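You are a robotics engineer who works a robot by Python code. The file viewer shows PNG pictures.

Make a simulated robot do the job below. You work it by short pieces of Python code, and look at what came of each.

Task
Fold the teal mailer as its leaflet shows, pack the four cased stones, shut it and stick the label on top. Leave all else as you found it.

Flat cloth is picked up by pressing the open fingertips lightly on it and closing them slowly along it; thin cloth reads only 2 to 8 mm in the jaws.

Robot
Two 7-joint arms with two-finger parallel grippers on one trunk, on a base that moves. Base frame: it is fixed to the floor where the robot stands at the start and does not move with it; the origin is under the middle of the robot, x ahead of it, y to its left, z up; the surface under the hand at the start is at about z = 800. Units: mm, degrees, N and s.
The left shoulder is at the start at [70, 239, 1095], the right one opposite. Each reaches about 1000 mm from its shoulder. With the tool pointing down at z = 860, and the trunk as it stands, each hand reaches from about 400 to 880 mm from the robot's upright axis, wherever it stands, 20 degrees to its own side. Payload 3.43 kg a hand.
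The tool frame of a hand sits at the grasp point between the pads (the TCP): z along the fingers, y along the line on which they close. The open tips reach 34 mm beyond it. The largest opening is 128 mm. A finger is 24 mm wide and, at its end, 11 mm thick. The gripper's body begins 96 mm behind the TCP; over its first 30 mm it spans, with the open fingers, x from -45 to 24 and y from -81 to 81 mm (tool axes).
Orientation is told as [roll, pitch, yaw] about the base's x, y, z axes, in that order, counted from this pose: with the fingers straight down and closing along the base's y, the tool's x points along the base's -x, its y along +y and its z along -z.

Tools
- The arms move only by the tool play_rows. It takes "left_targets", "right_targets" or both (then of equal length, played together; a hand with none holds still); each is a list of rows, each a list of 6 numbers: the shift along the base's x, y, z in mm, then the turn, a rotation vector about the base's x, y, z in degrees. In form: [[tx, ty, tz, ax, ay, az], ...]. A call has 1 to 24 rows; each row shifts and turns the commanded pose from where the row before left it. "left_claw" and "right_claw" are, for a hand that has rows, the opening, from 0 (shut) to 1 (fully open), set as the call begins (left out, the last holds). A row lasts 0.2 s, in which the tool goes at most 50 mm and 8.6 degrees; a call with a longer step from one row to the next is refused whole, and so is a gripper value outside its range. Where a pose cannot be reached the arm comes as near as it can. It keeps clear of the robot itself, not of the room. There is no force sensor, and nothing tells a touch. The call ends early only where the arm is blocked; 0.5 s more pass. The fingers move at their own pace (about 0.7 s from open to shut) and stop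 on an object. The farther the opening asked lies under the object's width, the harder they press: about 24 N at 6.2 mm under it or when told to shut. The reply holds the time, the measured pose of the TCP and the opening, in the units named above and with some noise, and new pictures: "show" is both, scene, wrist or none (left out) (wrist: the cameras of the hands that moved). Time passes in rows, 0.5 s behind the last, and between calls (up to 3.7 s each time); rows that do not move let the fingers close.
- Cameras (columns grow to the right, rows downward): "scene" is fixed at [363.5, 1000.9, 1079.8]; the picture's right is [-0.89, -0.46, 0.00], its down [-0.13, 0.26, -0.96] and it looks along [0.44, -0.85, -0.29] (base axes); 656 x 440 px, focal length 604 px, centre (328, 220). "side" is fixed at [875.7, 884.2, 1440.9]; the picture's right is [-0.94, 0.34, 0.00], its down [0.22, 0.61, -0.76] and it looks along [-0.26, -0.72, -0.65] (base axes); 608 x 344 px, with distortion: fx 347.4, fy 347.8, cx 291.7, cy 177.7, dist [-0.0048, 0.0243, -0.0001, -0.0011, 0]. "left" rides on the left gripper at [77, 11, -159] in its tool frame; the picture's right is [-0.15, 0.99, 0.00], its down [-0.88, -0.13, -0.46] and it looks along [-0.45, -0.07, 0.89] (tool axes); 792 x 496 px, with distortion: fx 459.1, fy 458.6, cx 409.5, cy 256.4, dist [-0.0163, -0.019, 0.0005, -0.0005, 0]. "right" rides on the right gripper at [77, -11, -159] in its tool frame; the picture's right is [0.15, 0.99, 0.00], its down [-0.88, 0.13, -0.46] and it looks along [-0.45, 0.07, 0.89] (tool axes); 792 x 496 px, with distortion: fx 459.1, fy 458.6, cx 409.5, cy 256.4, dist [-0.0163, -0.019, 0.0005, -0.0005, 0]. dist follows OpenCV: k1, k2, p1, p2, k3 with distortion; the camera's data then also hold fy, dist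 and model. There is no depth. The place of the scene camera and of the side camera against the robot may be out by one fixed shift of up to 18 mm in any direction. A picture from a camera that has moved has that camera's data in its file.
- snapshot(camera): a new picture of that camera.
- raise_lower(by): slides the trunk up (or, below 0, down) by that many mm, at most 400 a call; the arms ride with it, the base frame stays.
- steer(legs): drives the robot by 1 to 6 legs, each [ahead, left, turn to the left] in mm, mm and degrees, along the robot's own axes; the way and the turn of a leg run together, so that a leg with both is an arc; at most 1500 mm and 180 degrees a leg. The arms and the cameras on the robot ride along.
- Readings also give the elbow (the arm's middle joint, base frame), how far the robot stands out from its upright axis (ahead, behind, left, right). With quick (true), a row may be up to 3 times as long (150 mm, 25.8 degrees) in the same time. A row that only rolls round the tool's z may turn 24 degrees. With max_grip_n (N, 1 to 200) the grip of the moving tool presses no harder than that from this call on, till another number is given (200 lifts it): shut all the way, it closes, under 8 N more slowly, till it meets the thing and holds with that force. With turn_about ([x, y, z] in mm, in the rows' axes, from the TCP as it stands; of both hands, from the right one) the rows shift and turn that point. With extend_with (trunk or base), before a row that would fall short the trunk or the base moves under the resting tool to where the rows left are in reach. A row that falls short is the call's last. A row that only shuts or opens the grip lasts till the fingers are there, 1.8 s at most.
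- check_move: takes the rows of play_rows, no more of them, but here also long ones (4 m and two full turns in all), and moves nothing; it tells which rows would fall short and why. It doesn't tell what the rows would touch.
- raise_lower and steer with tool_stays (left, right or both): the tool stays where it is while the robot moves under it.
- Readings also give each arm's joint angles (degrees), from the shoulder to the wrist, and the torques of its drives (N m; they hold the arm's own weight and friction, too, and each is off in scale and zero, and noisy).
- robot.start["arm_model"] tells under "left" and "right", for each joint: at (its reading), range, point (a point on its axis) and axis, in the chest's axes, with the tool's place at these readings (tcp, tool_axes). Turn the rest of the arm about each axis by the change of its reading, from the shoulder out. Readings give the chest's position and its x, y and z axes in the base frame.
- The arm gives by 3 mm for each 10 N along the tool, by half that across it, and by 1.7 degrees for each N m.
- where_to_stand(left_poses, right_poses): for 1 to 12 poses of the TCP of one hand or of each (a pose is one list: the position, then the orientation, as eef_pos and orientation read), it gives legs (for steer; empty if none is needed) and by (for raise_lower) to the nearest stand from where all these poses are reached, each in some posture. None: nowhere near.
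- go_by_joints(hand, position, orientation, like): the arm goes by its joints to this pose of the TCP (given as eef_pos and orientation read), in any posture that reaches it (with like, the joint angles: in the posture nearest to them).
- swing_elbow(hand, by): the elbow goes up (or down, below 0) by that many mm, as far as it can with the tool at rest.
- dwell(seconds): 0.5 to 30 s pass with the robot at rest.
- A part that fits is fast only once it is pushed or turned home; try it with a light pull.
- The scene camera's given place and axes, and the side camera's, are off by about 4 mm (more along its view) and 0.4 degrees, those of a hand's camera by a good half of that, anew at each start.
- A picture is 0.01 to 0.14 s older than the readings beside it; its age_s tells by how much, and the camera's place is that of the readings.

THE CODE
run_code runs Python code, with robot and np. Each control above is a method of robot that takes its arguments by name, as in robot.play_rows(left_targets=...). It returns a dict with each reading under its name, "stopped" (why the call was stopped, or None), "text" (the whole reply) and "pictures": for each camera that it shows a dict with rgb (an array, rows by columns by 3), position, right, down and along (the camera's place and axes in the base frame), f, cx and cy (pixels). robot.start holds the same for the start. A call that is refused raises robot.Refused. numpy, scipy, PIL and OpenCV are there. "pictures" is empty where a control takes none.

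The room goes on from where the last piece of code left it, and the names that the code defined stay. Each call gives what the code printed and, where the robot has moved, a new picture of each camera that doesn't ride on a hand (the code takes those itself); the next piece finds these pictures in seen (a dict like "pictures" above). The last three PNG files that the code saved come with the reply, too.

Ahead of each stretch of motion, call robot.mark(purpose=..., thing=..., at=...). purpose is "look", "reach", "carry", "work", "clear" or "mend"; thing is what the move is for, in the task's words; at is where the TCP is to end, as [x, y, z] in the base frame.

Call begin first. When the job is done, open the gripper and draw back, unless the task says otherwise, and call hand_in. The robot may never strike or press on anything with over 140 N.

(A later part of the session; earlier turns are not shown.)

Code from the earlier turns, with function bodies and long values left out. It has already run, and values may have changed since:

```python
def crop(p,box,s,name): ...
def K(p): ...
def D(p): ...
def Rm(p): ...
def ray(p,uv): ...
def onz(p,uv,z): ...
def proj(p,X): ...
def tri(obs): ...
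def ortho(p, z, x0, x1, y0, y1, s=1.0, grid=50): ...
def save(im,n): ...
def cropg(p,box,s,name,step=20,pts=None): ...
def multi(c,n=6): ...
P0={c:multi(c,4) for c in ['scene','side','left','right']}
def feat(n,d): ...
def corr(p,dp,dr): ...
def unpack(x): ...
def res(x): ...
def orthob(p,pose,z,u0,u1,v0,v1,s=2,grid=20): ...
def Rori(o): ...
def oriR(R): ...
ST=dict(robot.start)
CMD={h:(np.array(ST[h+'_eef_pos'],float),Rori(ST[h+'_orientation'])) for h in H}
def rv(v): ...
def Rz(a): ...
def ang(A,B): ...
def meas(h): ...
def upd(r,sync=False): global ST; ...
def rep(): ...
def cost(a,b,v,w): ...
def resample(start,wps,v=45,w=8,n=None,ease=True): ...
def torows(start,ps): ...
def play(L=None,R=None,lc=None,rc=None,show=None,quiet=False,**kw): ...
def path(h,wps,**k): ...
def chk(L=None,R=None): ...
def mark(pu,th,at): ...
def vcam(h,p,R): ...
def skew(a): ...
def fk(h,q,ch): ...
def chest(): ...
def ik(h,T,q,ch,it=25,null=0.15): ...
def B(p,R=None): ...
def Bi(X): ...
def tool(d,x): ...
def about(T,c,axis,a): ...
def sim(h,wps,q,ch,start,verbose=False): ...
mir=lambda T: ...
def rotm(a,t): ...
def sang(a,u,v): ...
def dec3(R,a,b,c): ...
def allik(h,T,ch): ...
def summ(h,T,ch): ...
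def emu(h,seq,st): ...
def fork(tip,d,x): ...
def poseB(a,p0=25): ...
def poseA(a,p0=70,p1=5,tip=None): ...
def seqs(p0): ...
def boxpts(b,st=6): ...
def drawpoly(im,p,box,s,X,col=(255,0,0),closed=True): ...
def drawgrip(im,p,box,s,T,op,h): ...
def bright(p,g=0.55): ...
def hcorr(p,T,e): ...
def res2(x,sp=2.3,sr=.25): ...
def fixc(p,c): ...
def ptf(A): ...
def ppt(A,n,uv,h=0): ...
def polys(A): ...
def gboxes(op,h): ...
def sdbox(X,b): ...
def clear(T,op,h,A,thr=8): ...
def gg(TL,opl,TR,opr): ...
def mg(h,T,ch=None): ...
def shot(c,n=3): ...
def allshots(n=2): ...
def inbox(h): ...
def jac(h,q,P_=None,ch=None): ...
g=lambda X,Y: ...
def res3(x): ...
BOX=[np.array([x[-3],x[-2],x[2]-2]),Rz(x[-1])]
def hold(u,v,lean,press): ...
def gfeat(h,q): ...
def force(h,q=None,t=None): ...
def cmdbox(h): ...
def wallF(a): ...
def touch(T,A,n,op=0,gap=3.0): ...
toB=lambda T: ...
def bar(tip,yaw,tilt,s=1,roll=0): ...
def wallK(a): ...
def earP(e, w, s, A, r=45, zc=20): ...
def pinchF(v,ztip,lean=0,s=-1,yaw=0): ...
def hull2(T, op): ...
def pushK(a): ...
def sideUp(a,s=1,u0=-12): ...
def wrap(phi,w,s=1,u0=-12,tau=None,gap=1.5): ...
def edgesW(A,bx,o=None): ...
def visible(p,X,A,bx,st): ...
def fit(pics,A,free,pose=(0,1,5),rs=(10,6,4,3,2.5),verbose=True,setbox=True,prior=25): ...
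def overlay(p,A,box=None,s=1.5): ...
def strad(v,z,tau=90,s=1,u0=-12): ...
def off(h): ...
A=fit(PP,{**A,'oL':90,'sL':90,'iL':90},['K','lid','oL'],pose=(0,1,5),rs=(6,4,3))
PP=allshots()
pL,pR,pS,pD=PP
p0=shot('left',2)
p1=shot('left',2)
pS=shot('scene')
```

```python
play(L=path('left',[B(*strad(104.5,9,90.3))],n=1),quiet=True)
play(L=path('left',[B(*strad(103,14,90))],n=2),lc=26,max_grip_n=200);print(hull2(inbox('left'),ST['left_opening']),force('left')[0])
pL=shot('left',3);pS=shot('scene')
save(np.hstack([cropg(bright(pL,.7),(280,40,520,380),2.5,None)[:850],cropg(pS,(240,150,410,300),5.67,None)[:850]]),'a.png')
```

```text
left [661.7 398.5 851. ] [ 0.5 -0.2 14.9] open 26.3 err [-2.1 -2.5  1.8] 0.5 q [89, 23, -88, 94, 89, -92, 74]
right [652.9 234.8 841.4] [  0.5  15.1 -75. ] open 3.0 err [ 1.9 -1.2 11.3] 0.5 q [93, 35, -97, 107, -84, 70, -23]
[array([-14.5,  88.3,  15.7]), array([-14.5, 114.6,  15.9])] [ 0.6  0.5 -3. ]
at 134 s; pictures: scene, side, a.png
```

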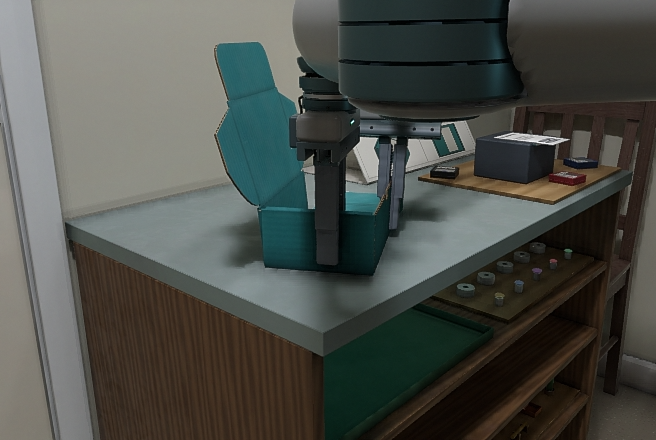

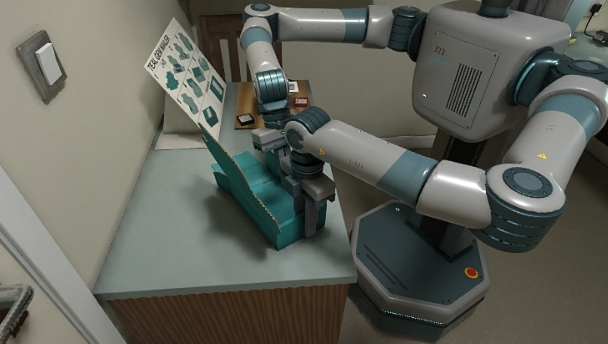

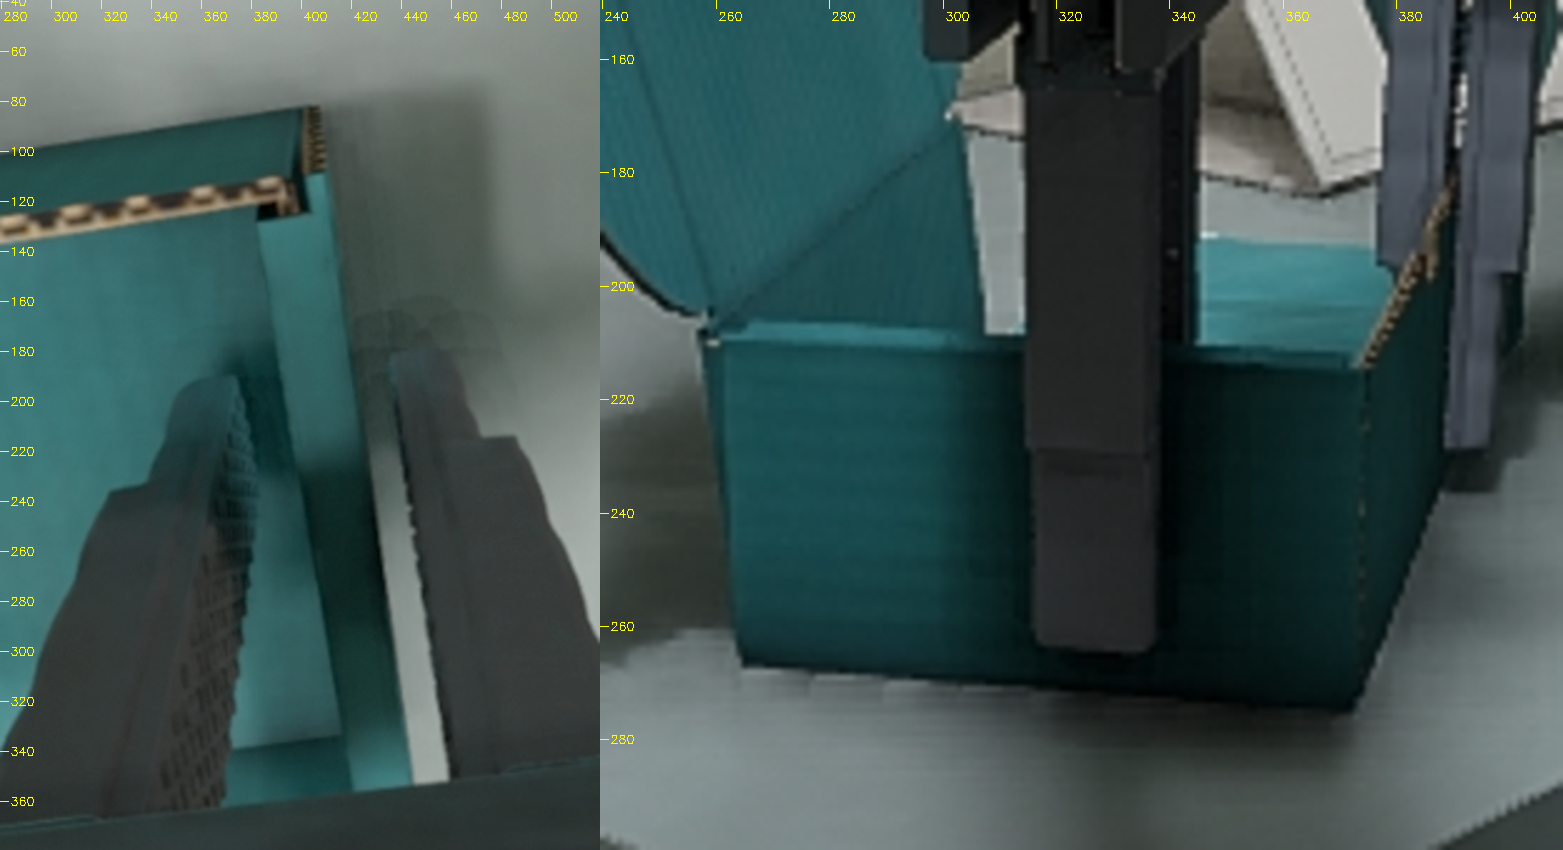

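```python
A.update(oL=90,sL=90,iL=90,eFL=90,eKL=90,F=88,K=86)
Sd=fixc(P0['side'],'side');Sc=fixc(P0['scene'],'scene')
TLc=tri([(Sd,(143.7,66.3)),(Sc,(307.8,38))])[0];BLc=tri([(Sd,(217,145.8)),(Sc,(367,182.5)),(fixc(P0['right'],'right'),(427,267))])[0];BRc=onz(Sd,(226,85),802)
print(TLc,BLc,BRc)
ex=(BRc-BLc)/np.linalg.norm(BRc-BLc);ey=TLc-BLc;ey-=ex*(ey@ex);Hl=np.linalg.norm(ey);ey/=Hl;LR=np.stack([ex,ey,np.cross(ex,ey)],1);print(LR[:,2],Hl)
def leafd(X): return sdbox((X-BLc)@LR,((0,425),(0,Hl),(-150,0))).min()
def envclear(h,Tw,op,q=None):
    X=np.vstack([boxpts(k,10) for k in sum(gboxes(op,h),[])])@Tw[1].T+Tw[0];d=leafd(X)
    return round(d)
def setbox(x,y,psi,z=801.2): BOX[0]=np.array([x,y,z]);BOX[1]=Rz(psi)
B_save=[BOX[0].copy(),BOX[1].copy()]
def sideUp(a,s=1,u0=-5):
    f=lambda xs,ys:np.interp(a,xs,ys);n='o'+('L' if s>0 else 'R');Aa={n:a}
    r=f([0,25,60,90],[130,122,62,60])
    return touch(bar(ppt(Aa,n,(u0,s*(108+r))),0,f([0,25,60,90],[16,16,22,24]),s),Aa,n,gap=2.5)
for cx,cy,psi in [(690,305,0),(690,310,-10),(680,320,-15),(700,330,-20)]:
    setbox(cx,cy,psi)
    sq=[bar((116,-150,24),-6,28,-1)]+[earP(e,'K',-1,A) for e in (-15,50,110,160)]+[bar((-50,-197,24),6,30,-1)]+[earP(e,'F',-1,A) for e in (-7,50,110,160)]+[(sideUp(0,-1)[0]+[0,0,65],sideUp(0,-1)[1]),sideUp(40,-1),sideUp(88,-1)]+[wrap(p,42,-1,-5)[0] for p in (45,100,150)]+[strad(104,10,91,-1,-5)]
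    print((cx,cy,psi),[mg('right',T) for T in sq],'leaf',min(envclear('right',B(*T),0) for T in sq),'L',mg('left',strad(104,16)))
    c=meas('right');chk(R=[(c[0]+[0,0,85],c[1]),B(*bar((20,-210,110),0,50,-1))]+[B(*T) for T in sq])
BOX[0],BOX[1]=B_save
```

```text
[ 937.2  -52.8 1065.9] [792.7 -13.6 806.1] [ 681.5 -424.5  802. ]
[-0.8  0.2  0.5] 299.8144880199378
(690, 305, 0) [(16, 42), (16, 40), (28, 50), (39, 39), (34, 34), (27, 27), (16, 16), (28, 28), (36, 38), (29, 44), (24, 43), (29, 41), (37, 37), (35, 35), (36, 36), (41, 41), (36, 36)] leaf -53 L (36, 36)
every row is in reach
(690, 310, -10) [(28, 51), (28, 51), (37, 37), (28, 28), (25, 25), (13, 13), (5, 5), (17, 17), (27, 27), (33, 33), (28, 28), (26, 26), (25, 25), (24, 24), (28, 28), (38, 38), (37, 37)] leaf 2 L (33, 36)
every row is in reach
(680, 320, -15) [(37, 45), (36, 44), (29, 29), (21, 21), (19, 19), (5, 5), (0, 0), (10, 10), (20, 20), (27, 27), (19, 19), (17, 17), (17, 17), (17, 17), (23, 23), (35, 35), (37, 37)] leaf 40 L (28, 36)
right hand would fall short: row 9 (row 9: joint 4 at its end (1 is at the shoulder); short by 15.0 mm and 1.0 degrees; another posture of the arm reaches the last pose; with extend_with the robot looks for a place from which the rows are in reach)
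(700, 330, -20) [(42, 42), (40, 40), (26, 26), (20, 20), (19, 19), (2, 2), (-1, -1), (8, 8), (19, 19), (27, 27), (14, 14), (14, 14), (16, 16), (16, 16), (24, 24), (38, 38), (37, 37)] leaf 50 L (18, 36)
right hand would fall short: row 9 (row 9: joint 4 at its end (1 is at the shoulder); short by 37.0 mm and 2.0 degrees; another posture of the arm reaches the last pose; with extend_with the robot looks for a place from which the rows are in reach)
at 134 s; pictures: scene, side
```

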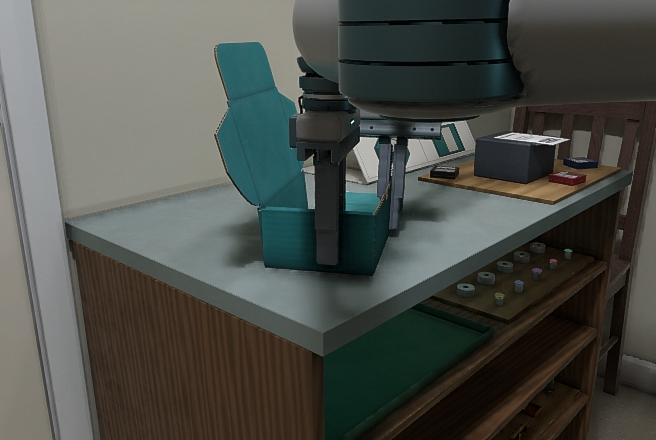

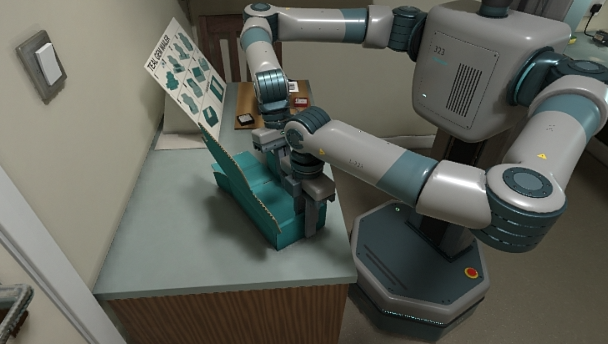

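```python
def earR(e,w,A,r=45,zc=20):
    s=-1;n='e'+w+'R';sg=1 if w=='K' else -1;f=lambda xs,ys:np.interp(e,xs,ys)
    Aa={**A,n:e,w:A[w]+f([-15,20,80,140],[0,2,1,-2])}
    tip=ppt(Aa,n,(sg*(67+zc),s*(105+f([0,60,120,160],[r+3,r-3,r+1,r]))))
    T=touch(bar(tip,sg*f([-15,30,110,160],[5,4,7,16]),31,s),Aa,n,gap=2.)
    return (T[0]+[0,0,21-(T[0]+34*T[1][:,2])[2]],T[1])
for cx,cy,psi in [(695,320,-8),(690,320,-11)]:
    setbox(cx,cy,psi)
    sq=[bar((120,-152,24),6,31,-1)]+[earR(e,'K',A) for e in (-15,50,110,160)]+[bar((-50,-197,24),-2,31,-1),bar((-112,-152,22),-5,31,-1)]+[earR(e,'F',A) for e in (-7,50,110,160)]+[(sideUp(0,-1)[0]+[0,0,65],sideUp(0,-1)[1]),sideUp(40,-1),sideUp(88,-1)]+[wrap(p,42,-1,-5)[0] for p in (45,100,150)]+[strad(104,10,91,-1,-5)]
    print((cx,cy,psi),[mg('right',T)[0] for T in sq],'leaf',min(envclear('right',B(*T),0) for T in sq),'L',mg('left',strad(104,16)),mg('left',strad(104,86)))
    c=meas('right');chk(R=[(c[0]+[0,0,85],c[1]),B(*bar((20,-210,110),0,50,-1))]+[B(*T) for T in sq])
print([clear(earR(e,'K',A),0,'right',{**A,'eKR':e}) for e in (-15,0,30,90,160)],gg(strad(104,16),9,strad(104,10,91,-1,-5),9))
BOX[0],BOX[1]=B_save
```

```text
(695, 320, -8) [42, 44, 34, 29, 28, 21, 13, 17, 25, 32, 36, 32, 30, 28, 27, 31, 40, 36] leaf 24 L (33, 36) (31, 35)
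every row is in reach
(690, 320, -11) [43, 39, 29, 25, 24, 17, 9, 13, 21, 27, 32, 26, 25, 24, 23, 28, 38, 37] leaf 40 L (31, 36) (29, 35)
every row is in reach
[{'f:eKR': -5.0, 'B:table': 19.7}, {'f:eKR': -1.3, 'B:table': 19.7}, {'f:eKR': 1.2, 'B:table': 19.7}, {'f:eKR': 2.8, 'B:table': 19.7}, {'f:eKR': 0.4, 'B:table': 19.7}] 43
at 134 s; pictures: scene, side
```

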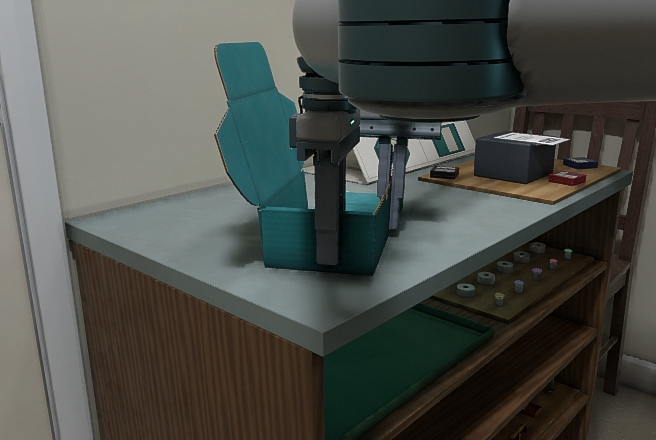

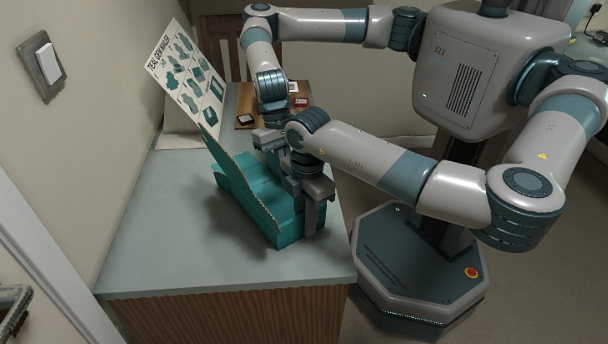

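```python
mark('reach','teal mailer',B(*strad(105.5,15))[0])
cR=inbox('right')
play(path('left',[B(*strad(105.8,15))],n=1)*2,path('right',[B(cR[0],cR[1])],n=1)*2,lc=0,quiet=True)
print(hull2(inbox('left'),ST['left_opening']))
GL_=inbox('left')
mark('clear','front wall of the mailer',B(cR[0]+[0,0,85])) 
play(R=[CMD['right']]+path('right',[B(cR[0]+[-4,-15,88],cR[1])],v=35),rc=34,quiet=True)
old=[BOX[0].copy(),BOX[1].copy()];n=12
bxs=resample(tuple(old),[(old[0]+[0,1,3],Rz(13)),(np.array([692,320,804.2]),Rz(-9)),(np.array([692,320,801.2]),Rz(-10))],n=n)
pl=[(b[0]+b[1]@GL_[0],b[1]@GL_[1]) for b in bxs]
setbox(692,320,-10)
pr=path('right',[B(*bar((10,-215,105),3,50,-1))],n=n+1)
r2=resample(pr[-1],[B(*bar((105,-208,45),6,33,-1)),B(*bar((122,-190,26),6,31,-1)),B(*bar((122,-152,22),6,31,-1))],v=30)
res_=[]
for b,T,TL_ in zip(bxs+[bxs[-1]]*20,pr+r2,pl+[pl[-1]]*20):
    BOX[0],BOX[1]=b;res_.append((clear(toB(T),0,'right',A,10),gg(TL_,9,T,0),envclear('right',T,0)))
print(res_);setbox(692,320,-10);chk(pl+[pl[-1]]*(len(pr+r2)-len(pl)),pr+r2)
```

```text
[array([-12.6,  97.7,  16.3]), array([-12.6, 106.6,  16.3])]
[({}, 73, 262), ({}, 94, 255), ({}, 116, 248), ({}, 128, 242), ({}, 140, 236), ({}, 152, 230), ({}, 165, 223), ({}, 177, 215), ({}, 190, 207), ({}, 202, 200), ({}, 214, 194), ({}, 225, 187), ({}, 230, 183), ({}, 230, 168), ({}, 233, 139), ({}, 238, 110), ({}, 246, 81), ({}, 254, 53), ({}, 253, 31), ({}, 235, 31), ({'B:table': 20.7}, 226, 31)]
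every row is in reach
at 138 s; pictures: scene, side
```

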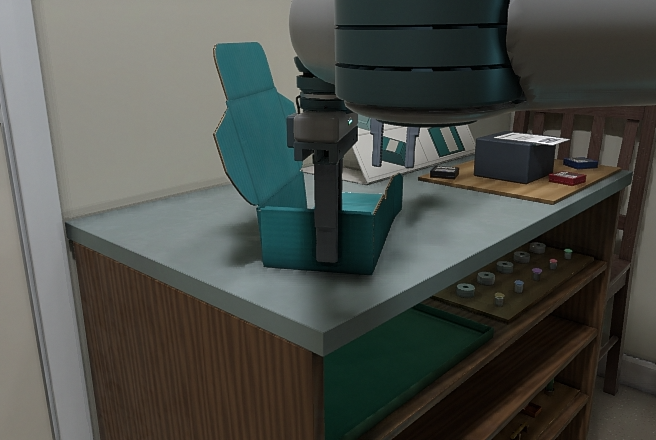

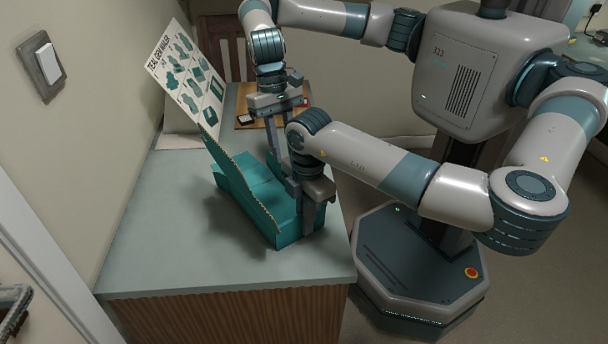

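```python
pl2=pl+resample(pl[-1],[(pl[-1][0]-[0,0,12],pl[-1][1])],n=4)
rows=np.array(torows(CMD['right'],pr+r2));print(np.linalg.norm(rows[:,3:],axis=1).max())
mark('carry','teal mailer',pl2[-1][0])
play(pl2[:13],pr,rc=0,quiet=True)
PP=allshots();A=fit(PP,A,['K','lid','F','eKR','eFR'],pose=(0,1,5),rs=(10,6,4,3))
r2=path('right',[B(*bar((105,-208,45),6,33,-1)),B(*bar((122,-190,26),6,31,-1)),B(*bar((122,-152,22),6,31,-1))],v=30)
mark('reach','back right ear of the mailer',r2[-1][0])
play(pl2[13:],r2);print(force('left')[0])
PP=allshots();pL,pR,pS,pD=PP
A=fit(PP,A,['K','lid','F','eKR','eFR'],pose=(0,1,5),rs=(6,4,3));print(clear(inbox('right'),0,'right',A,30),off('right'))
save(np.hstack([overlay(pD,A,(190,70,390,310),2.5),overlay(bright(pR,.8),A,s=1.21)[:600]]),'a.png')
```

```text
5.775367525133234
box [693.  313.7 801.2] [  0.   0. -10.] {'K': (83.1, 0.4), 'lid': (-7.1, 0.5), 'F': (93.4, 0.3), 'eKR': (-13.4, 0.8), 'eFR': (-9.2, 0.8)} n [100, 209, 219, 192] med 0.4
left [698.  419.4 851.8] [  0.1  -0.2 -10. ] open 8.9 err [ 0.7 -3.5 12.3] 0.2 q [88, 22, -88, 86, 88, -91, 42]
right [778.4 113.8 839.7] [ 59.1   0.1 -15.9] open 0.1 err [-0.4 -1.1 -1. ] 0.2 q [70, 60, -82, 98, -61, 32, -138]
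[  4.    0.4 -22.9]
box [692.8 313.6 801.2] [ 0.   0.  -9.9] {'K': (84.0, 0.3), 'lid': (-8.3, 0.4), 'F': (91.2, 0.3), 'eKR': (-13.6, 0.6), 'eFR': (-6.9, 0.8)} n [104, 141, 226, 188] med 0.33
{'f:eKR': 21.8, 'f:table': 12.8, 'B:table': 19.5} [-0.2 -1.1 -1. ]
at 144 s; pictures: scene, side, a.png
```

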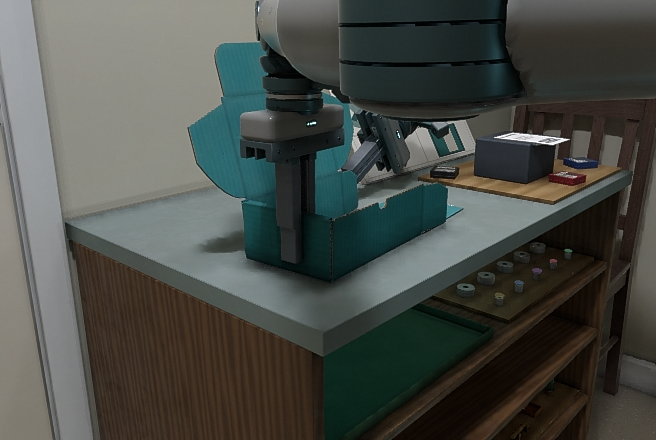

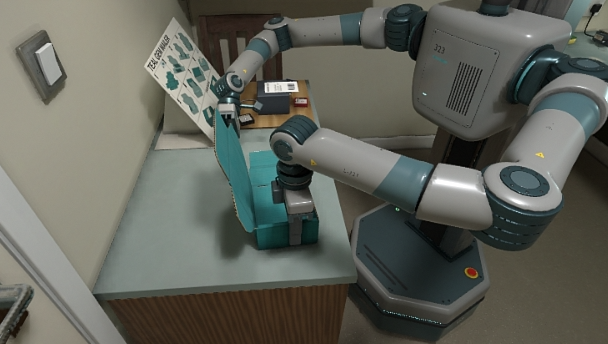

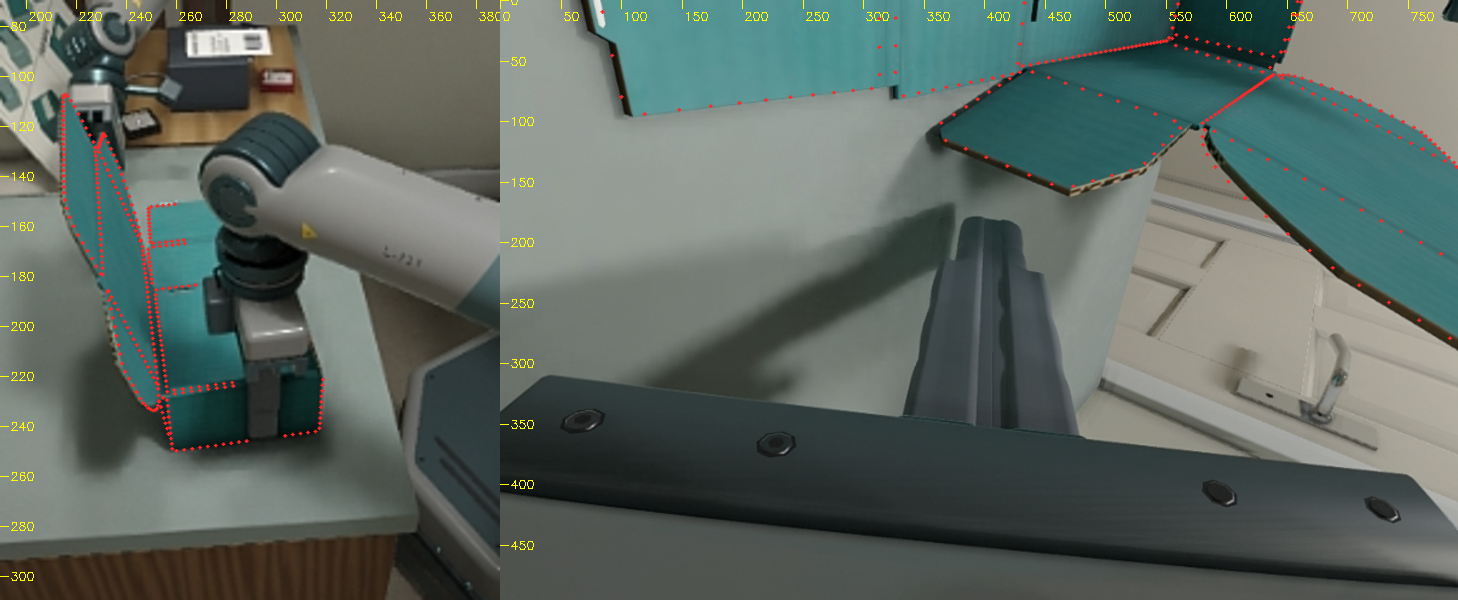

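```python
A['K']=85;A['F']=89
pl=path('right',[B(*earR(e,'K',A)) for e in range(-15,161,12)]+[B(*earR(164,'K',A))],v=15,w=5)
mark('work','back right ear of the mailer',pl[-1][0]);play(R=pl)
PP=allshots();pL,pR,pS,pD=PP
A2=fit(PP,{**A,'eKR':156},['K','lid','eKR'],pose=(0,1,5),rs=(10,6,4,3))
save(np.hstack([overlay(bright(pL,.8),A2,s=1),overlay(bright(pR,.8),A2,s=1)]),'a.png')
```

```text
left [698.1 419.4 851.7] [ 0.1 -0.6 -9.9] open 8.9 err [ 0.8 -3.5 12.2] 0.5 q [88, 22, -88, 87, 88, -91, 42]
right [714.2 214.  839.7] [ 59.2   0.  -26. ] open 0.1 err [ 1.7 -1.3 -0. ] 0.2 q [70, 54, -85, 118, -127, 28, -66]
box [692.8 313.7 801.2] [  0.    0.  -10.2] {'K': (83.4, 0.3), 'lid': (-7.7, 0.5), 'eKR': (164.8, 0.6)} n [92, 106, 228, 206] med 0.37
at 147 s; pictures: scene, side, a.png
```

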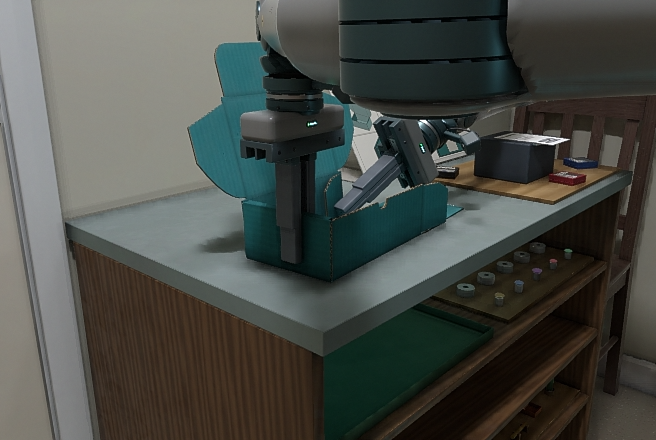

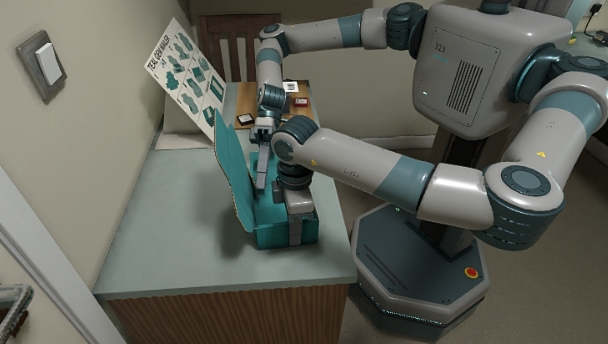

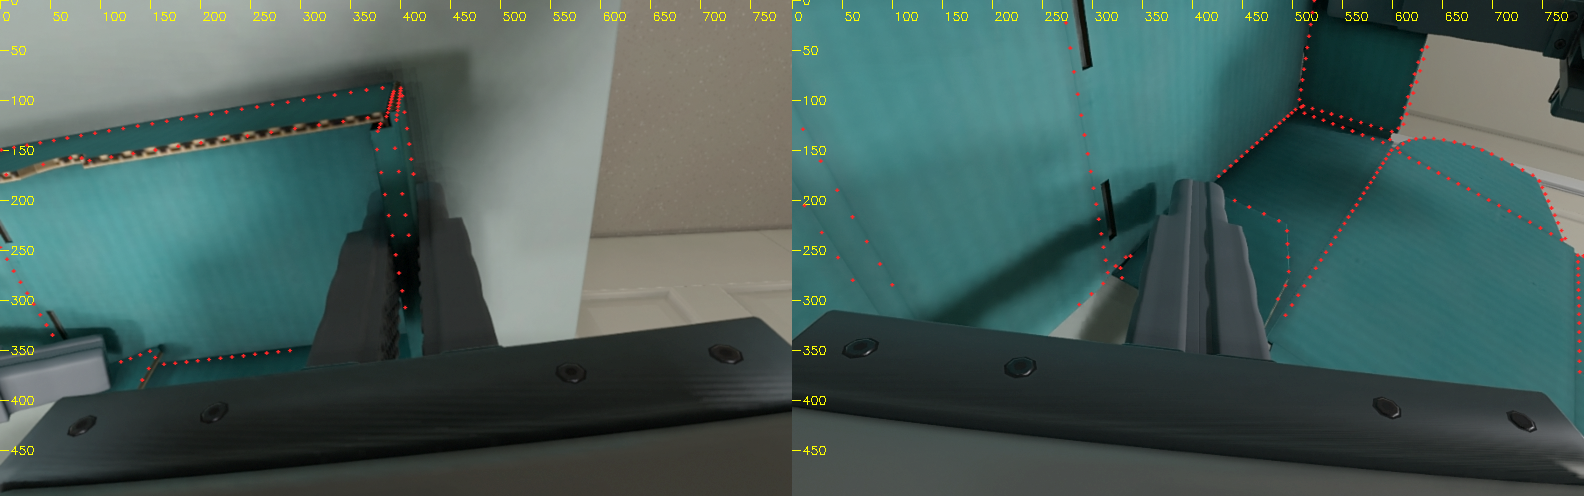

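```python
wp=[earR(e,'K',A) for e in (140,115,90)]+[bar((0,-165,24),2,31,-1),bar((-50,-197,24),-1,31,-1),bar((-96,-190,22),-4,31,-1),bar((-108,-153,21),-5,31,-1)]
pl=path('right',[B(*T) for T in wp],v=26,w=6)
print([{k:v for k,v in clear(toB(T),0,'right',{**A,'eKR':92},10).items() if 'table' not in k} for T in pl[4:]],min(gg(meas('left'),9,T,0) for T in pl))
mark('reach','front right ear of the mailer',pl[-1][0]);play(R=pl,quiet=True)
PP=allshots();A=fit(PP,{**A,'eKR':92},['K','lid','eKR','F','eFR'],pose=(0,1,5),rs=(10,6,4,3))
A['F']=min(A['F'],88)
pl=path('right',[B(*earR(e,'F',A)) for e in range(-7,160,12)]+[B(*earR(160,'F',A))],v=15,w=5)
mark('work','front right ear of the mailer',pl[-1][0]);play(R=pl)
PP=allshots();pL,pR,pS,pD=PP
A2=fit(PP,{**A,'eFR':156},['K','lid','eKR','F','eFR'],pose=(0,1,5),rs=(10,6,4,3))
save(np.hstack([overlay(bright(pL,.8),A2,s=1),overlay(bright(pR,.8),A2,s=1)]),'a.png')
```

```text
[{}, {}, {}, {}, {}, {}, {}] 148
box [692.6 314.  801.2] [  0.   0. -10.] {'K': (83.3, 0.4), 'lid': (-7.5, 0.6), 'eKR': (84.7, 1.7), 'F': (91.0, 0.3), 'eFR': (-6.5, 0.8)} n [104, 116, 221, 202] med 0.34
left [698.4 419.3 851.6] [ 0.2 -0.8 -9.8] open 8.9 err [ 1.1 -3.6 12.1] 0.7 q [88, 22, -88, 87, 88, -91, 43]
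right [644.3 224.9 840.3] [59.3  0.   6. ] open 0.1 err [-0.  -0.7  0.6] 0.3 q [74, 53, -89, 110, -60, 34, -143]
box [693.3 314.  801.2] [ 0.   0.  -9.7] {'K': (83.4, 0.4), 'lid': (-7.6, 0.6), 'eKR': (84.7, 1.9), 'F': (91.2, 0.3), 'eFR': (163.8, 0.7)} n [109, 93, 231, 200] med 0.36
at 153 s; pictures: scene, side, a.png
```

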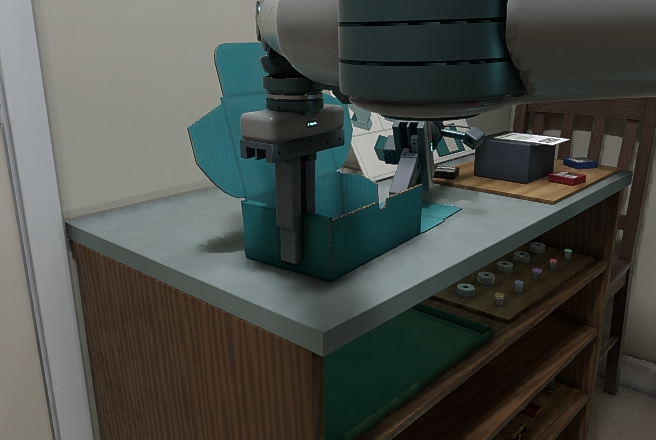

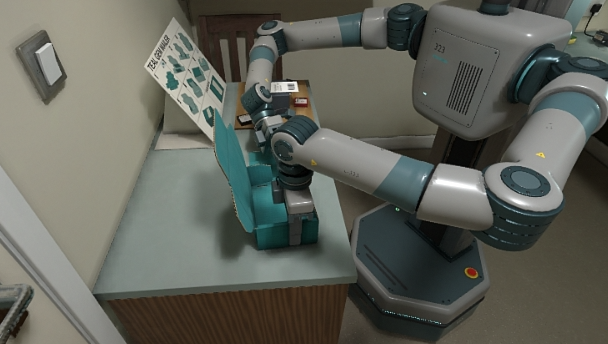

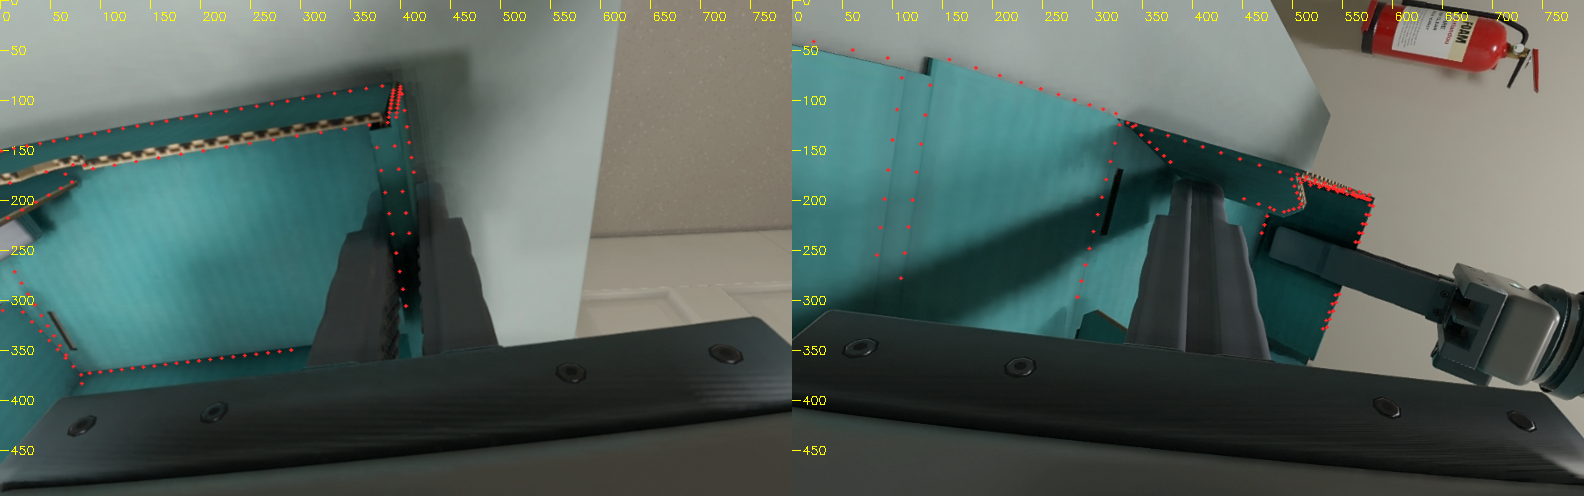

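```python
a=cropg(Sc,(410,120,640,215),6,None,10);b=cropg(pD,(225,70,325,135),9,None,10)
save(a,'a.png');save(cropg(fixc(multi('side',6),'side'),(225,70,325,135),10,None,10),'b.png')
```

```text
at 153 s; pictures: a.png, b.png
```

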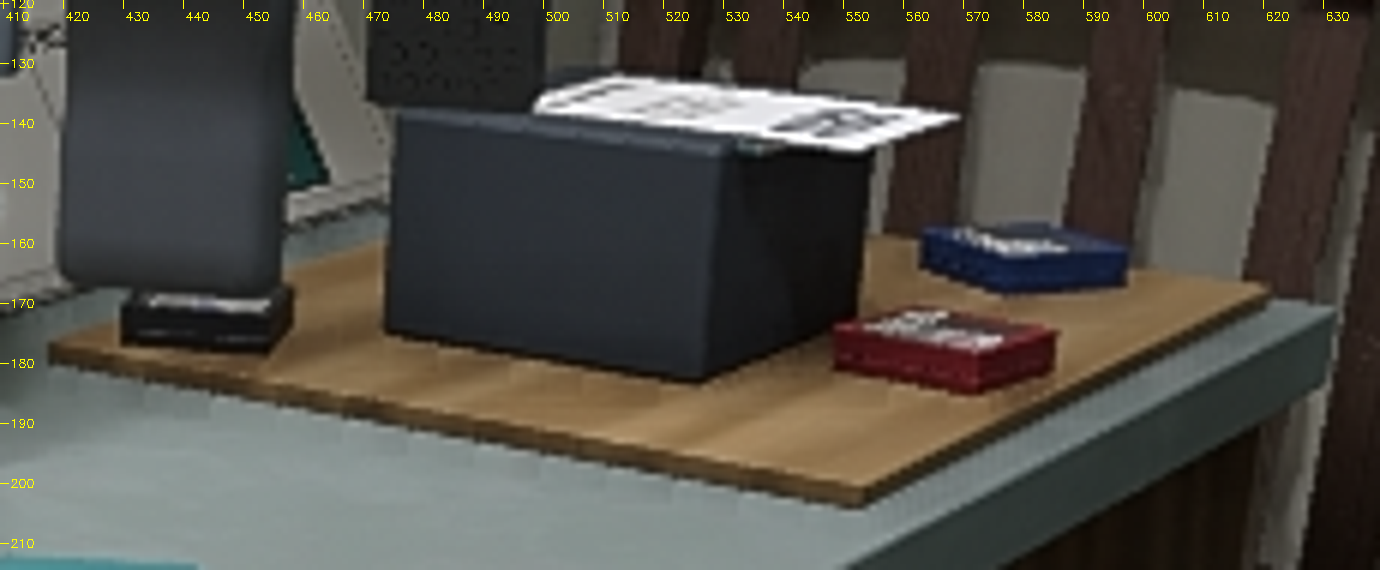

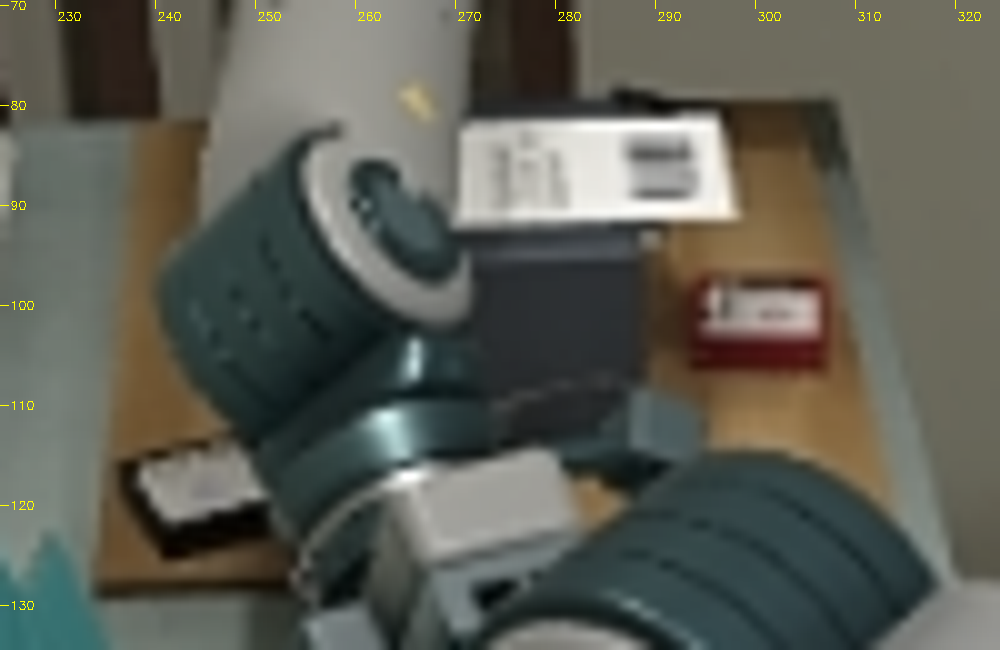

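```python
gs=lambda X,Y:(410+X/6-.5,120+Y/6-.5);gd=lambda X,Y:(225+X/10-.5,70+Y/10-.5);g4=lambda X,Y:(80+X/4-.5,Y/4-.5)
for n,o in dict(lab_nf=[(Sc,gs(862,150)),(Sd,gd(742,219))],lab_ff=[(Sc,gs(962,116)),(Sd,gd(722,112))],lab_nb=[(Sc,gs(532,111)),(Sd,g4(738,370))],lab_fb=[(Sc,gs(612,76)),(Sd,g4(739,328))],
  st_nf_bot=[(Sc,gs(703,381)),(Sd,g4(838,454))],st_nb_bot=[(Sc,gs(384,332)),(Sd,g4(713,458))],st_nb_top=[(Sc,gs(397,110)),(Sd,g4(709,373))],
  tray_nf=[(Sc,gs(860,489)),(Sd,g4(940,500))],tray_nb=[(Sc,gs(48,343)),(Sd,g4(618,513))],tray_ff=[(Sc,gs(1269,286)),(Sd,g4(901,322))],
  red_top=[(Sc,gs(945,328)),(Sd,gd(760,308))]).items(): print(n,tri(o))
print('blue',onz(Sc,gs(1025,238),824))
STAND=(np.array([505,-170,0.]),Rz(-15.2))
def envclear(h,Tw,op):
    X=np.vstack([boxpts(k,10) for k in sum(gboxes(op,h),[])])@Tw[1].T+Tw[0]
    return round(leafd(X)),round(sdbox((X-STAND[0])@STAND[1],((-40,125),(-130,15),(800,888))).min()),round(X[X[:,1]<-40][:,2].min()-800) if (X[:,1]<-40).any() else None
```

```text
lab_nf (array([ 482.7, -123.1,  883.8]), [0.3, 0.3])
lab_ff (array([ 462.4, -199.1,  884.5]), [0.7, 0.7])
lab_nb (array([ 590.4, -172.1,  878.8]), [2.4, 2.4])
lab_fb (array([ 574.2, -229. ,  885.7]), [1.2, 1.2])
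st_nf_bot (array([ 520.6, -116.7,  811.1]), [0.1, 0.1])
st_nb_bot (array([ 625.3, -147.9,  810.1]), [0.5, 0.5])
st_nb_top (array([ 624.3, -151.7,  885. ]), [4.4, 4.4])
tray_nf (array([462.7, -23.5, 807. ]), [0.1, 0.1])
tray_nb (array([721.3, -94.3, 807.7]), [0.0, 0.0])
tray_ff (array([ 372.6, -344.4,  809.8]), [0.5, 0.5])
red_top (array([ 458.3, -168. ,  823.1]), [0.3, 0.3])
blue [ 449.3 -323.2  824. ]
at 153 s; pictures: none, as the robot has not moved
```

```python
STAND=(np.array([520.6,-116.7,0.]),Rz(-16))
def envclear(h,Tw,op):
    X=np.vstack([boxpts(k,10) for k in sum(gboxes(op,h),[])])@Tw[1].T+Tw[0]
    return round(leafd(X)),round(sdbox((X-STAND[0])@STAND[1],((-38,110),(-120,0),(800,886))).min()),round(X[:,2].min()-800)
LFT=100
up=lambda T,z:(T[0]+[0,0,z],T[1])
S0=up(sideUp(0,-1),LFT-12);Spre=(S0[0]+[0,-48,0],S0[1])
wp=[earR(e,'F',A) for e in (140,115,90)]+[bar((-10,-165,40),-2,29,-1),bar((-5,-250,85),0,20,-1),Spre]
pr=path('right',[B(*T) for T in wp],v=30,w=6);print(len(pr),[envclear('right',T,0) for T in pr])
GLw=meas('left');cl=CMD['left'];base_l=(cl[0]+[0,0,11],cl[1])
pl=[cl]*(len(pr)-4)+resample(cl,[base_l],n=2)+resample(base_l,[up(base_l,LFT)],v=26)
print(len(pl),[ (round(Bi(T[0]+34*T[1][:,2])[1]),round(l[0][2]-base_l[0][2])) for T,l in zip(pr+[pr[-1]]*9,pl)])
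mark('reach','right side wall of the mailer',pr[-1][0]);play(pl,pr)
BOX[0][2]+=meas('left')[0][2]-GLw[0][2]
PP=allshots();pL,pR,pS,pD=PP
A=fit(PP,{**A,'eFR':88,'eKR':87},['K','lid','eKR','F','eFR','oR'],pose=(0,1,2,3,4,5),rs=(10,6,4,3))
print(clear(inbox('right'),0,'right',A,40),inbox('right')[0]+34*inbox('right')[1][:,2])
save(np.hstack([overlay(bright(pR,.8),A,s=1)]),'a.png')
```

```text
10 [(115, 94, 13), (122, 76, 13), (126, 62, 17), (128, 53, 26), (129, 43, 36), (129, 32, 42), (129, 24, 48), (129, 27, 54), (119, 3, 43), (113, -10, 36)]
13 [(-77, -11), (-97, -11), (-124, -11), (-149, -11), (-174, -11), (-198, -11), (-223, -6), (-247, 0), (-273, 12), (-286, 38), (-286, 62), (-286, 88), (-286, 100)]
left [697.9 421.3 950.5] [ 0.2 -0.3 -9.9] open 8.9 err [ 0.6 -1.6  0. ] 0.4 q [96, 22, -84, 85, 94, -98, 42]
right [635.3   1.6 888.3] [72.6  0.4 -9.8] open 0.1 err [0.6 0.9 0.8] 1.5 q [15, 80, -28, 114, -33, 40, -170]
box [694.1 313.1 900.5] [  0.3   0.4 -10.1] {'K': (84.4, 0.3), 'lid': (-8.8, 0.4), 'eKR': (82.7, 1.4), 'F': (89.3, 0.3), 'eFR': (85.0, 3.3), 'oR': (0.2, 0.2)} n [75, 194, 207, 202] med 0.33
{'f:iR': 25.0, 'B:table': 39.5} [  -3.3 -284.6  -20.8]
at 157 s; pictures: scene, side, a.png
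```

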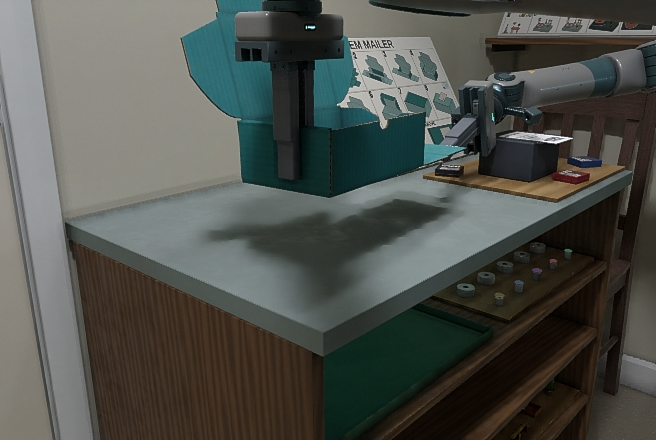

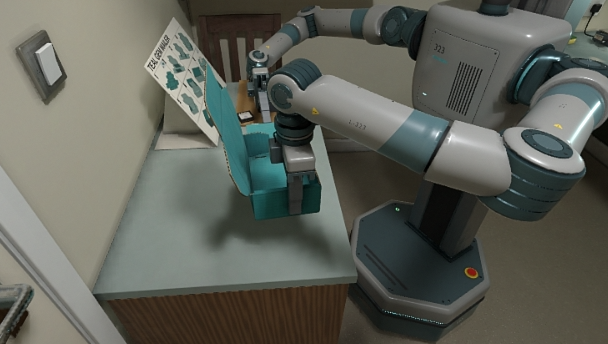

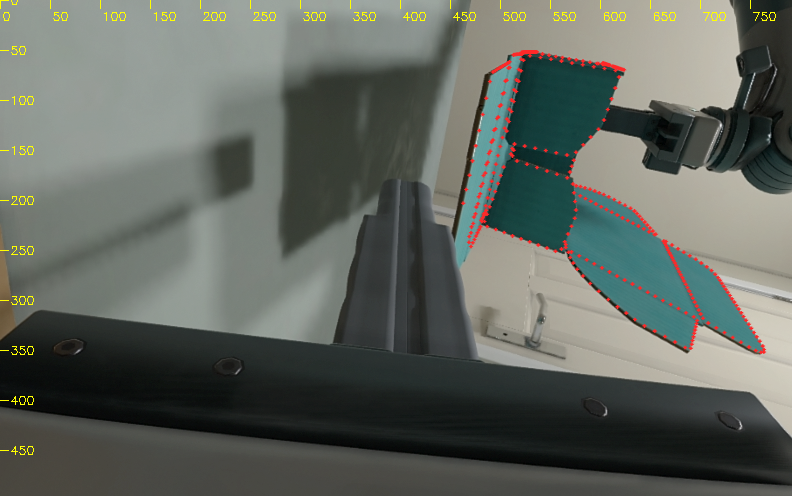

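```python
print(force('right'),envclear('right',meas('right'),0),ST['right_elbow'])
pS=shot('scene',5)
save(np.vstack([cropg(pS,(410,75,640,200),6,None,10)]),'a.png')
T=meas('right')
for k in sum(gboxes(0,'right'),[]):
    X=boxpts(k,6)@T[1].T+T[0];print(k,round(sdbox((X-STAND[0])@STAND[1],((-38,110),(-120,0),(800,886))).min()))
```

```text
(array([ 0.6, -3.1, -4.6]), array([-1.8, -1.6, -1.5, -3.7, -0.9,  0.3, -0.4])) (116, -9, 40) [323.0, -413.7, 1009.7]
((-12, 12), (0.0, 11.0), (-12, 34)) 133
((-12, 12), (0.0, 17.0), (-96, -12)) 61
((-12, 12), (-11.0, -0.0), (-12, 34)) 129
((-12, 12), (-17.0, -0.0), (-96, -12)) 50
((-24, 24), (-81, 81), (-135, -96)) -9
((-45, 0), (-25, 25), (-135, -96)) 21
((-44, 44), (-44, 44), (-195, -135)) 1
((-55, 55), (-55, 55), (-290, -195)) 8
((40, 95), (-29, 7), (-185, -148)) 19
at 157 s; pictures: a.png
```

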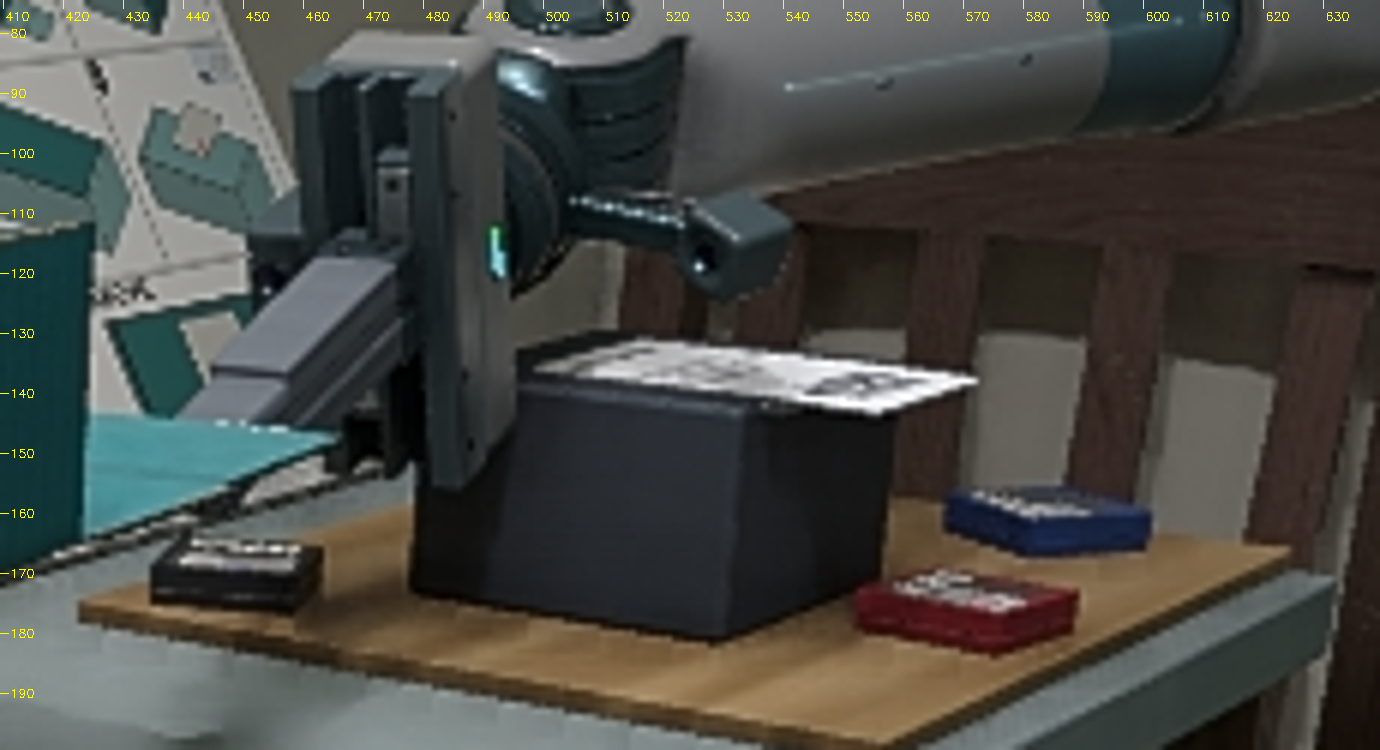

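```python
g2=lambda X,Y:(410+X/6-.5,75+Y/6-.5)
for n,a,b,z in [('tray_nb',gs(48,343),g2(78,606),808),('tray_ff',gs(1269,286),g2(1291,547),808),('st_nf',gs(703,381),g2(722,643),809),('st_nb',gs(384,332),g2(410,590),809)]:
    print(n,onz(Sc,a,z),onz(pS,b,z)-onz(Sc,a,z))
STAND=(np.array([521,-134,0.]),Rz(-16))
def safe(h,ps,op=0,m=(10,8,3)):
    e=np.array([envclear(h,T,op) for T in ps]);print('env',h,e.min(0));assert (e.min(0)>=m).all(),e.tolist()
BOX[1]=Rz(-10.1);zb=801.2;Lz=BOX[0][2]-zb;BOX[0][2]=zb;print(Lz)
cl=CMD['left'];L0=(cl[0]-[0,0,Lz],cl[1])
ts=np.linspace(0,1,12)[1:];pl=[];pr=[]
r1=path('right',[B(*up(sideUp(0,-1),Lz-10))],v=18)
for t in ts:
    e=t*t*(3-2*t)*.5+t*.5;L_=Lz*(1-e);a=62*e
    pl.append(up(L0,L_));pr.append(B(*up(sideUp(a,-1),L_)))
pl=[cl]*len(r1)+pl;pr=r1+pr
pl+=resample(pl[-1],[up(L0,-11)],n=3);pr+=resample(pr[-1],[B(*sideUp(a,-1)) for a in (70,80,88)],n=5)
print([envclear('right',T,0) for T in pr]);print([round(Bi(T[0]+34*T[1][:,2])[2]) for T in pr]);chk(pl+[pl[-1]]*2,pr)
```

```text
tray_nb [720.9 -92.9 808. ] [ -5.5 -13.8   0. ]
tray_ff [ 372.4 -355.8  808. ] [ -6.2 -19.3   0. ]
st_nf [ 521.9 -126.3  809. ] [ -3.5 -13.3   0. ]
st_nb [ 626.4 -151.   809. ] [ -3.3 -21.2   0. ]
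99.29985444135252
[(114, 3, 36), (117, 3, 37), (119, 3, 37), (120, 4, 37), (126, 16, 50), (127, 19, 52), (129, 22, 55), (131, 27, 58), (133, 32, 60), (134, 37, 58), (134, 40, 54), (132, 41, 47), (130, 40, 39), (127, 38, 30), (125, 37, 26), (127, 41, 28), (130, 49, 33), (133, 57, 37), (135, 65, 39), (136, 68, 41)]
[77, 78, 78, 78, 90, 93, 96, 99, 100, 95, 87, 77, 67, 56, 51, 53, 56, 59, 60, 61]
every row is in reach
at 157 s; pictures: scene, side
```

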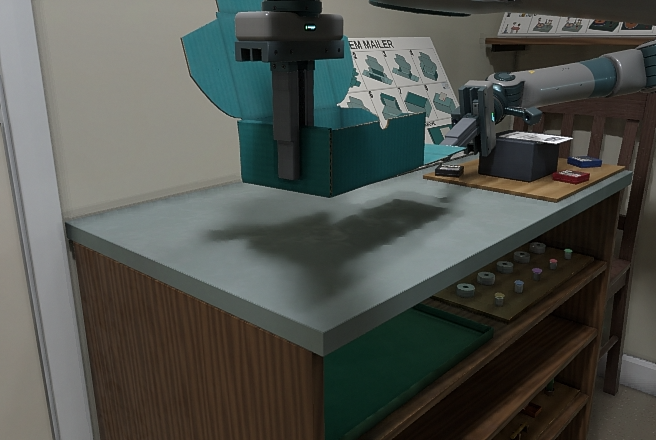

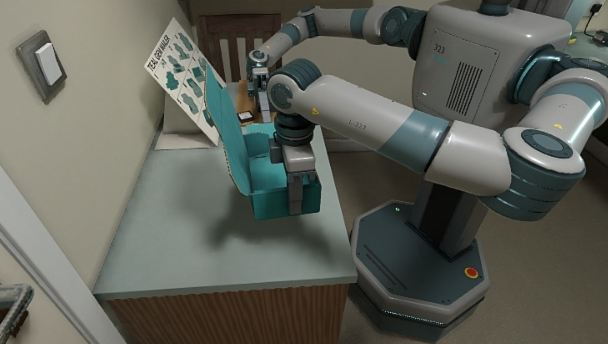

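```python
r1=path('right',[B(*up(sideUp(0,-1),Lz-7))],v=18);pr=r1+pr[4:];assert len(r1)==4
safe('right',pr,m=(10,3,10))
mark('work','right side wall of the mailer',pr[-1][0]);play(pl,pr);print(force('left')[0],force('right')[0])
PP=allshots();pL,pR,pS,pD=PP
A=fit(PP,{**A,'oR':88,'sR':3,'iR':3,'eFR':90,'eKR':90},['K','lid','F','oR','sR+iR'],pose=(0,1,5),rs=(10,6,4,3))
c=inbox('right');print(c[0]+34*c[1][:,2],clear(c,0,'right',A));print(hull2(inbox('left'),8.9),off('right'))
save(np.hstack([overlay(pD,A,(190,70,390,310),2.5),overlay(bright(pR,.8),A,s=1.21)[:600]]),'a.png')
```

```text
env right [115   3  26]
left [696.4 421.1 850.6] [  0.1  -0.6 -10.3] open 8.9 err [-0.9 -1.8 10.4] 0.5 q [88, 23, -88, 87, 88, -91, 42]
right [664.1 167.2 875.2] [ 66.3  -0.2 -10.4] open 0.1 err [ 0.9 -1.  -0.6] 0.4 q [42, 58, -48, 118, -83, 38, -120]
[  2.3  -2.5 -20.9] [ 1.3  2.4 -0.5]
box [692.  314.6 801.2] [  0.    0.  -10.3] {'K': (83.9, 0.4), 'lid': (-8.1, 0.5), 'F': (91.8, 0.3), 'oR': (84.4, 1.1), 'sR+iR': (1.9, 1.4)} n [117, 137, 226, 213] med 0.38
[  -0.8 -118.9   60.3] {'f:oR': 0.3, 'f:sR': 3.1}
[array([-14.4, 101.2,  15.4]), array([-14.4, 110.1,  15.4])] [ 1.1 -0.8 -0.6]
at 162 s; pictures: scene, side, a.png
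```

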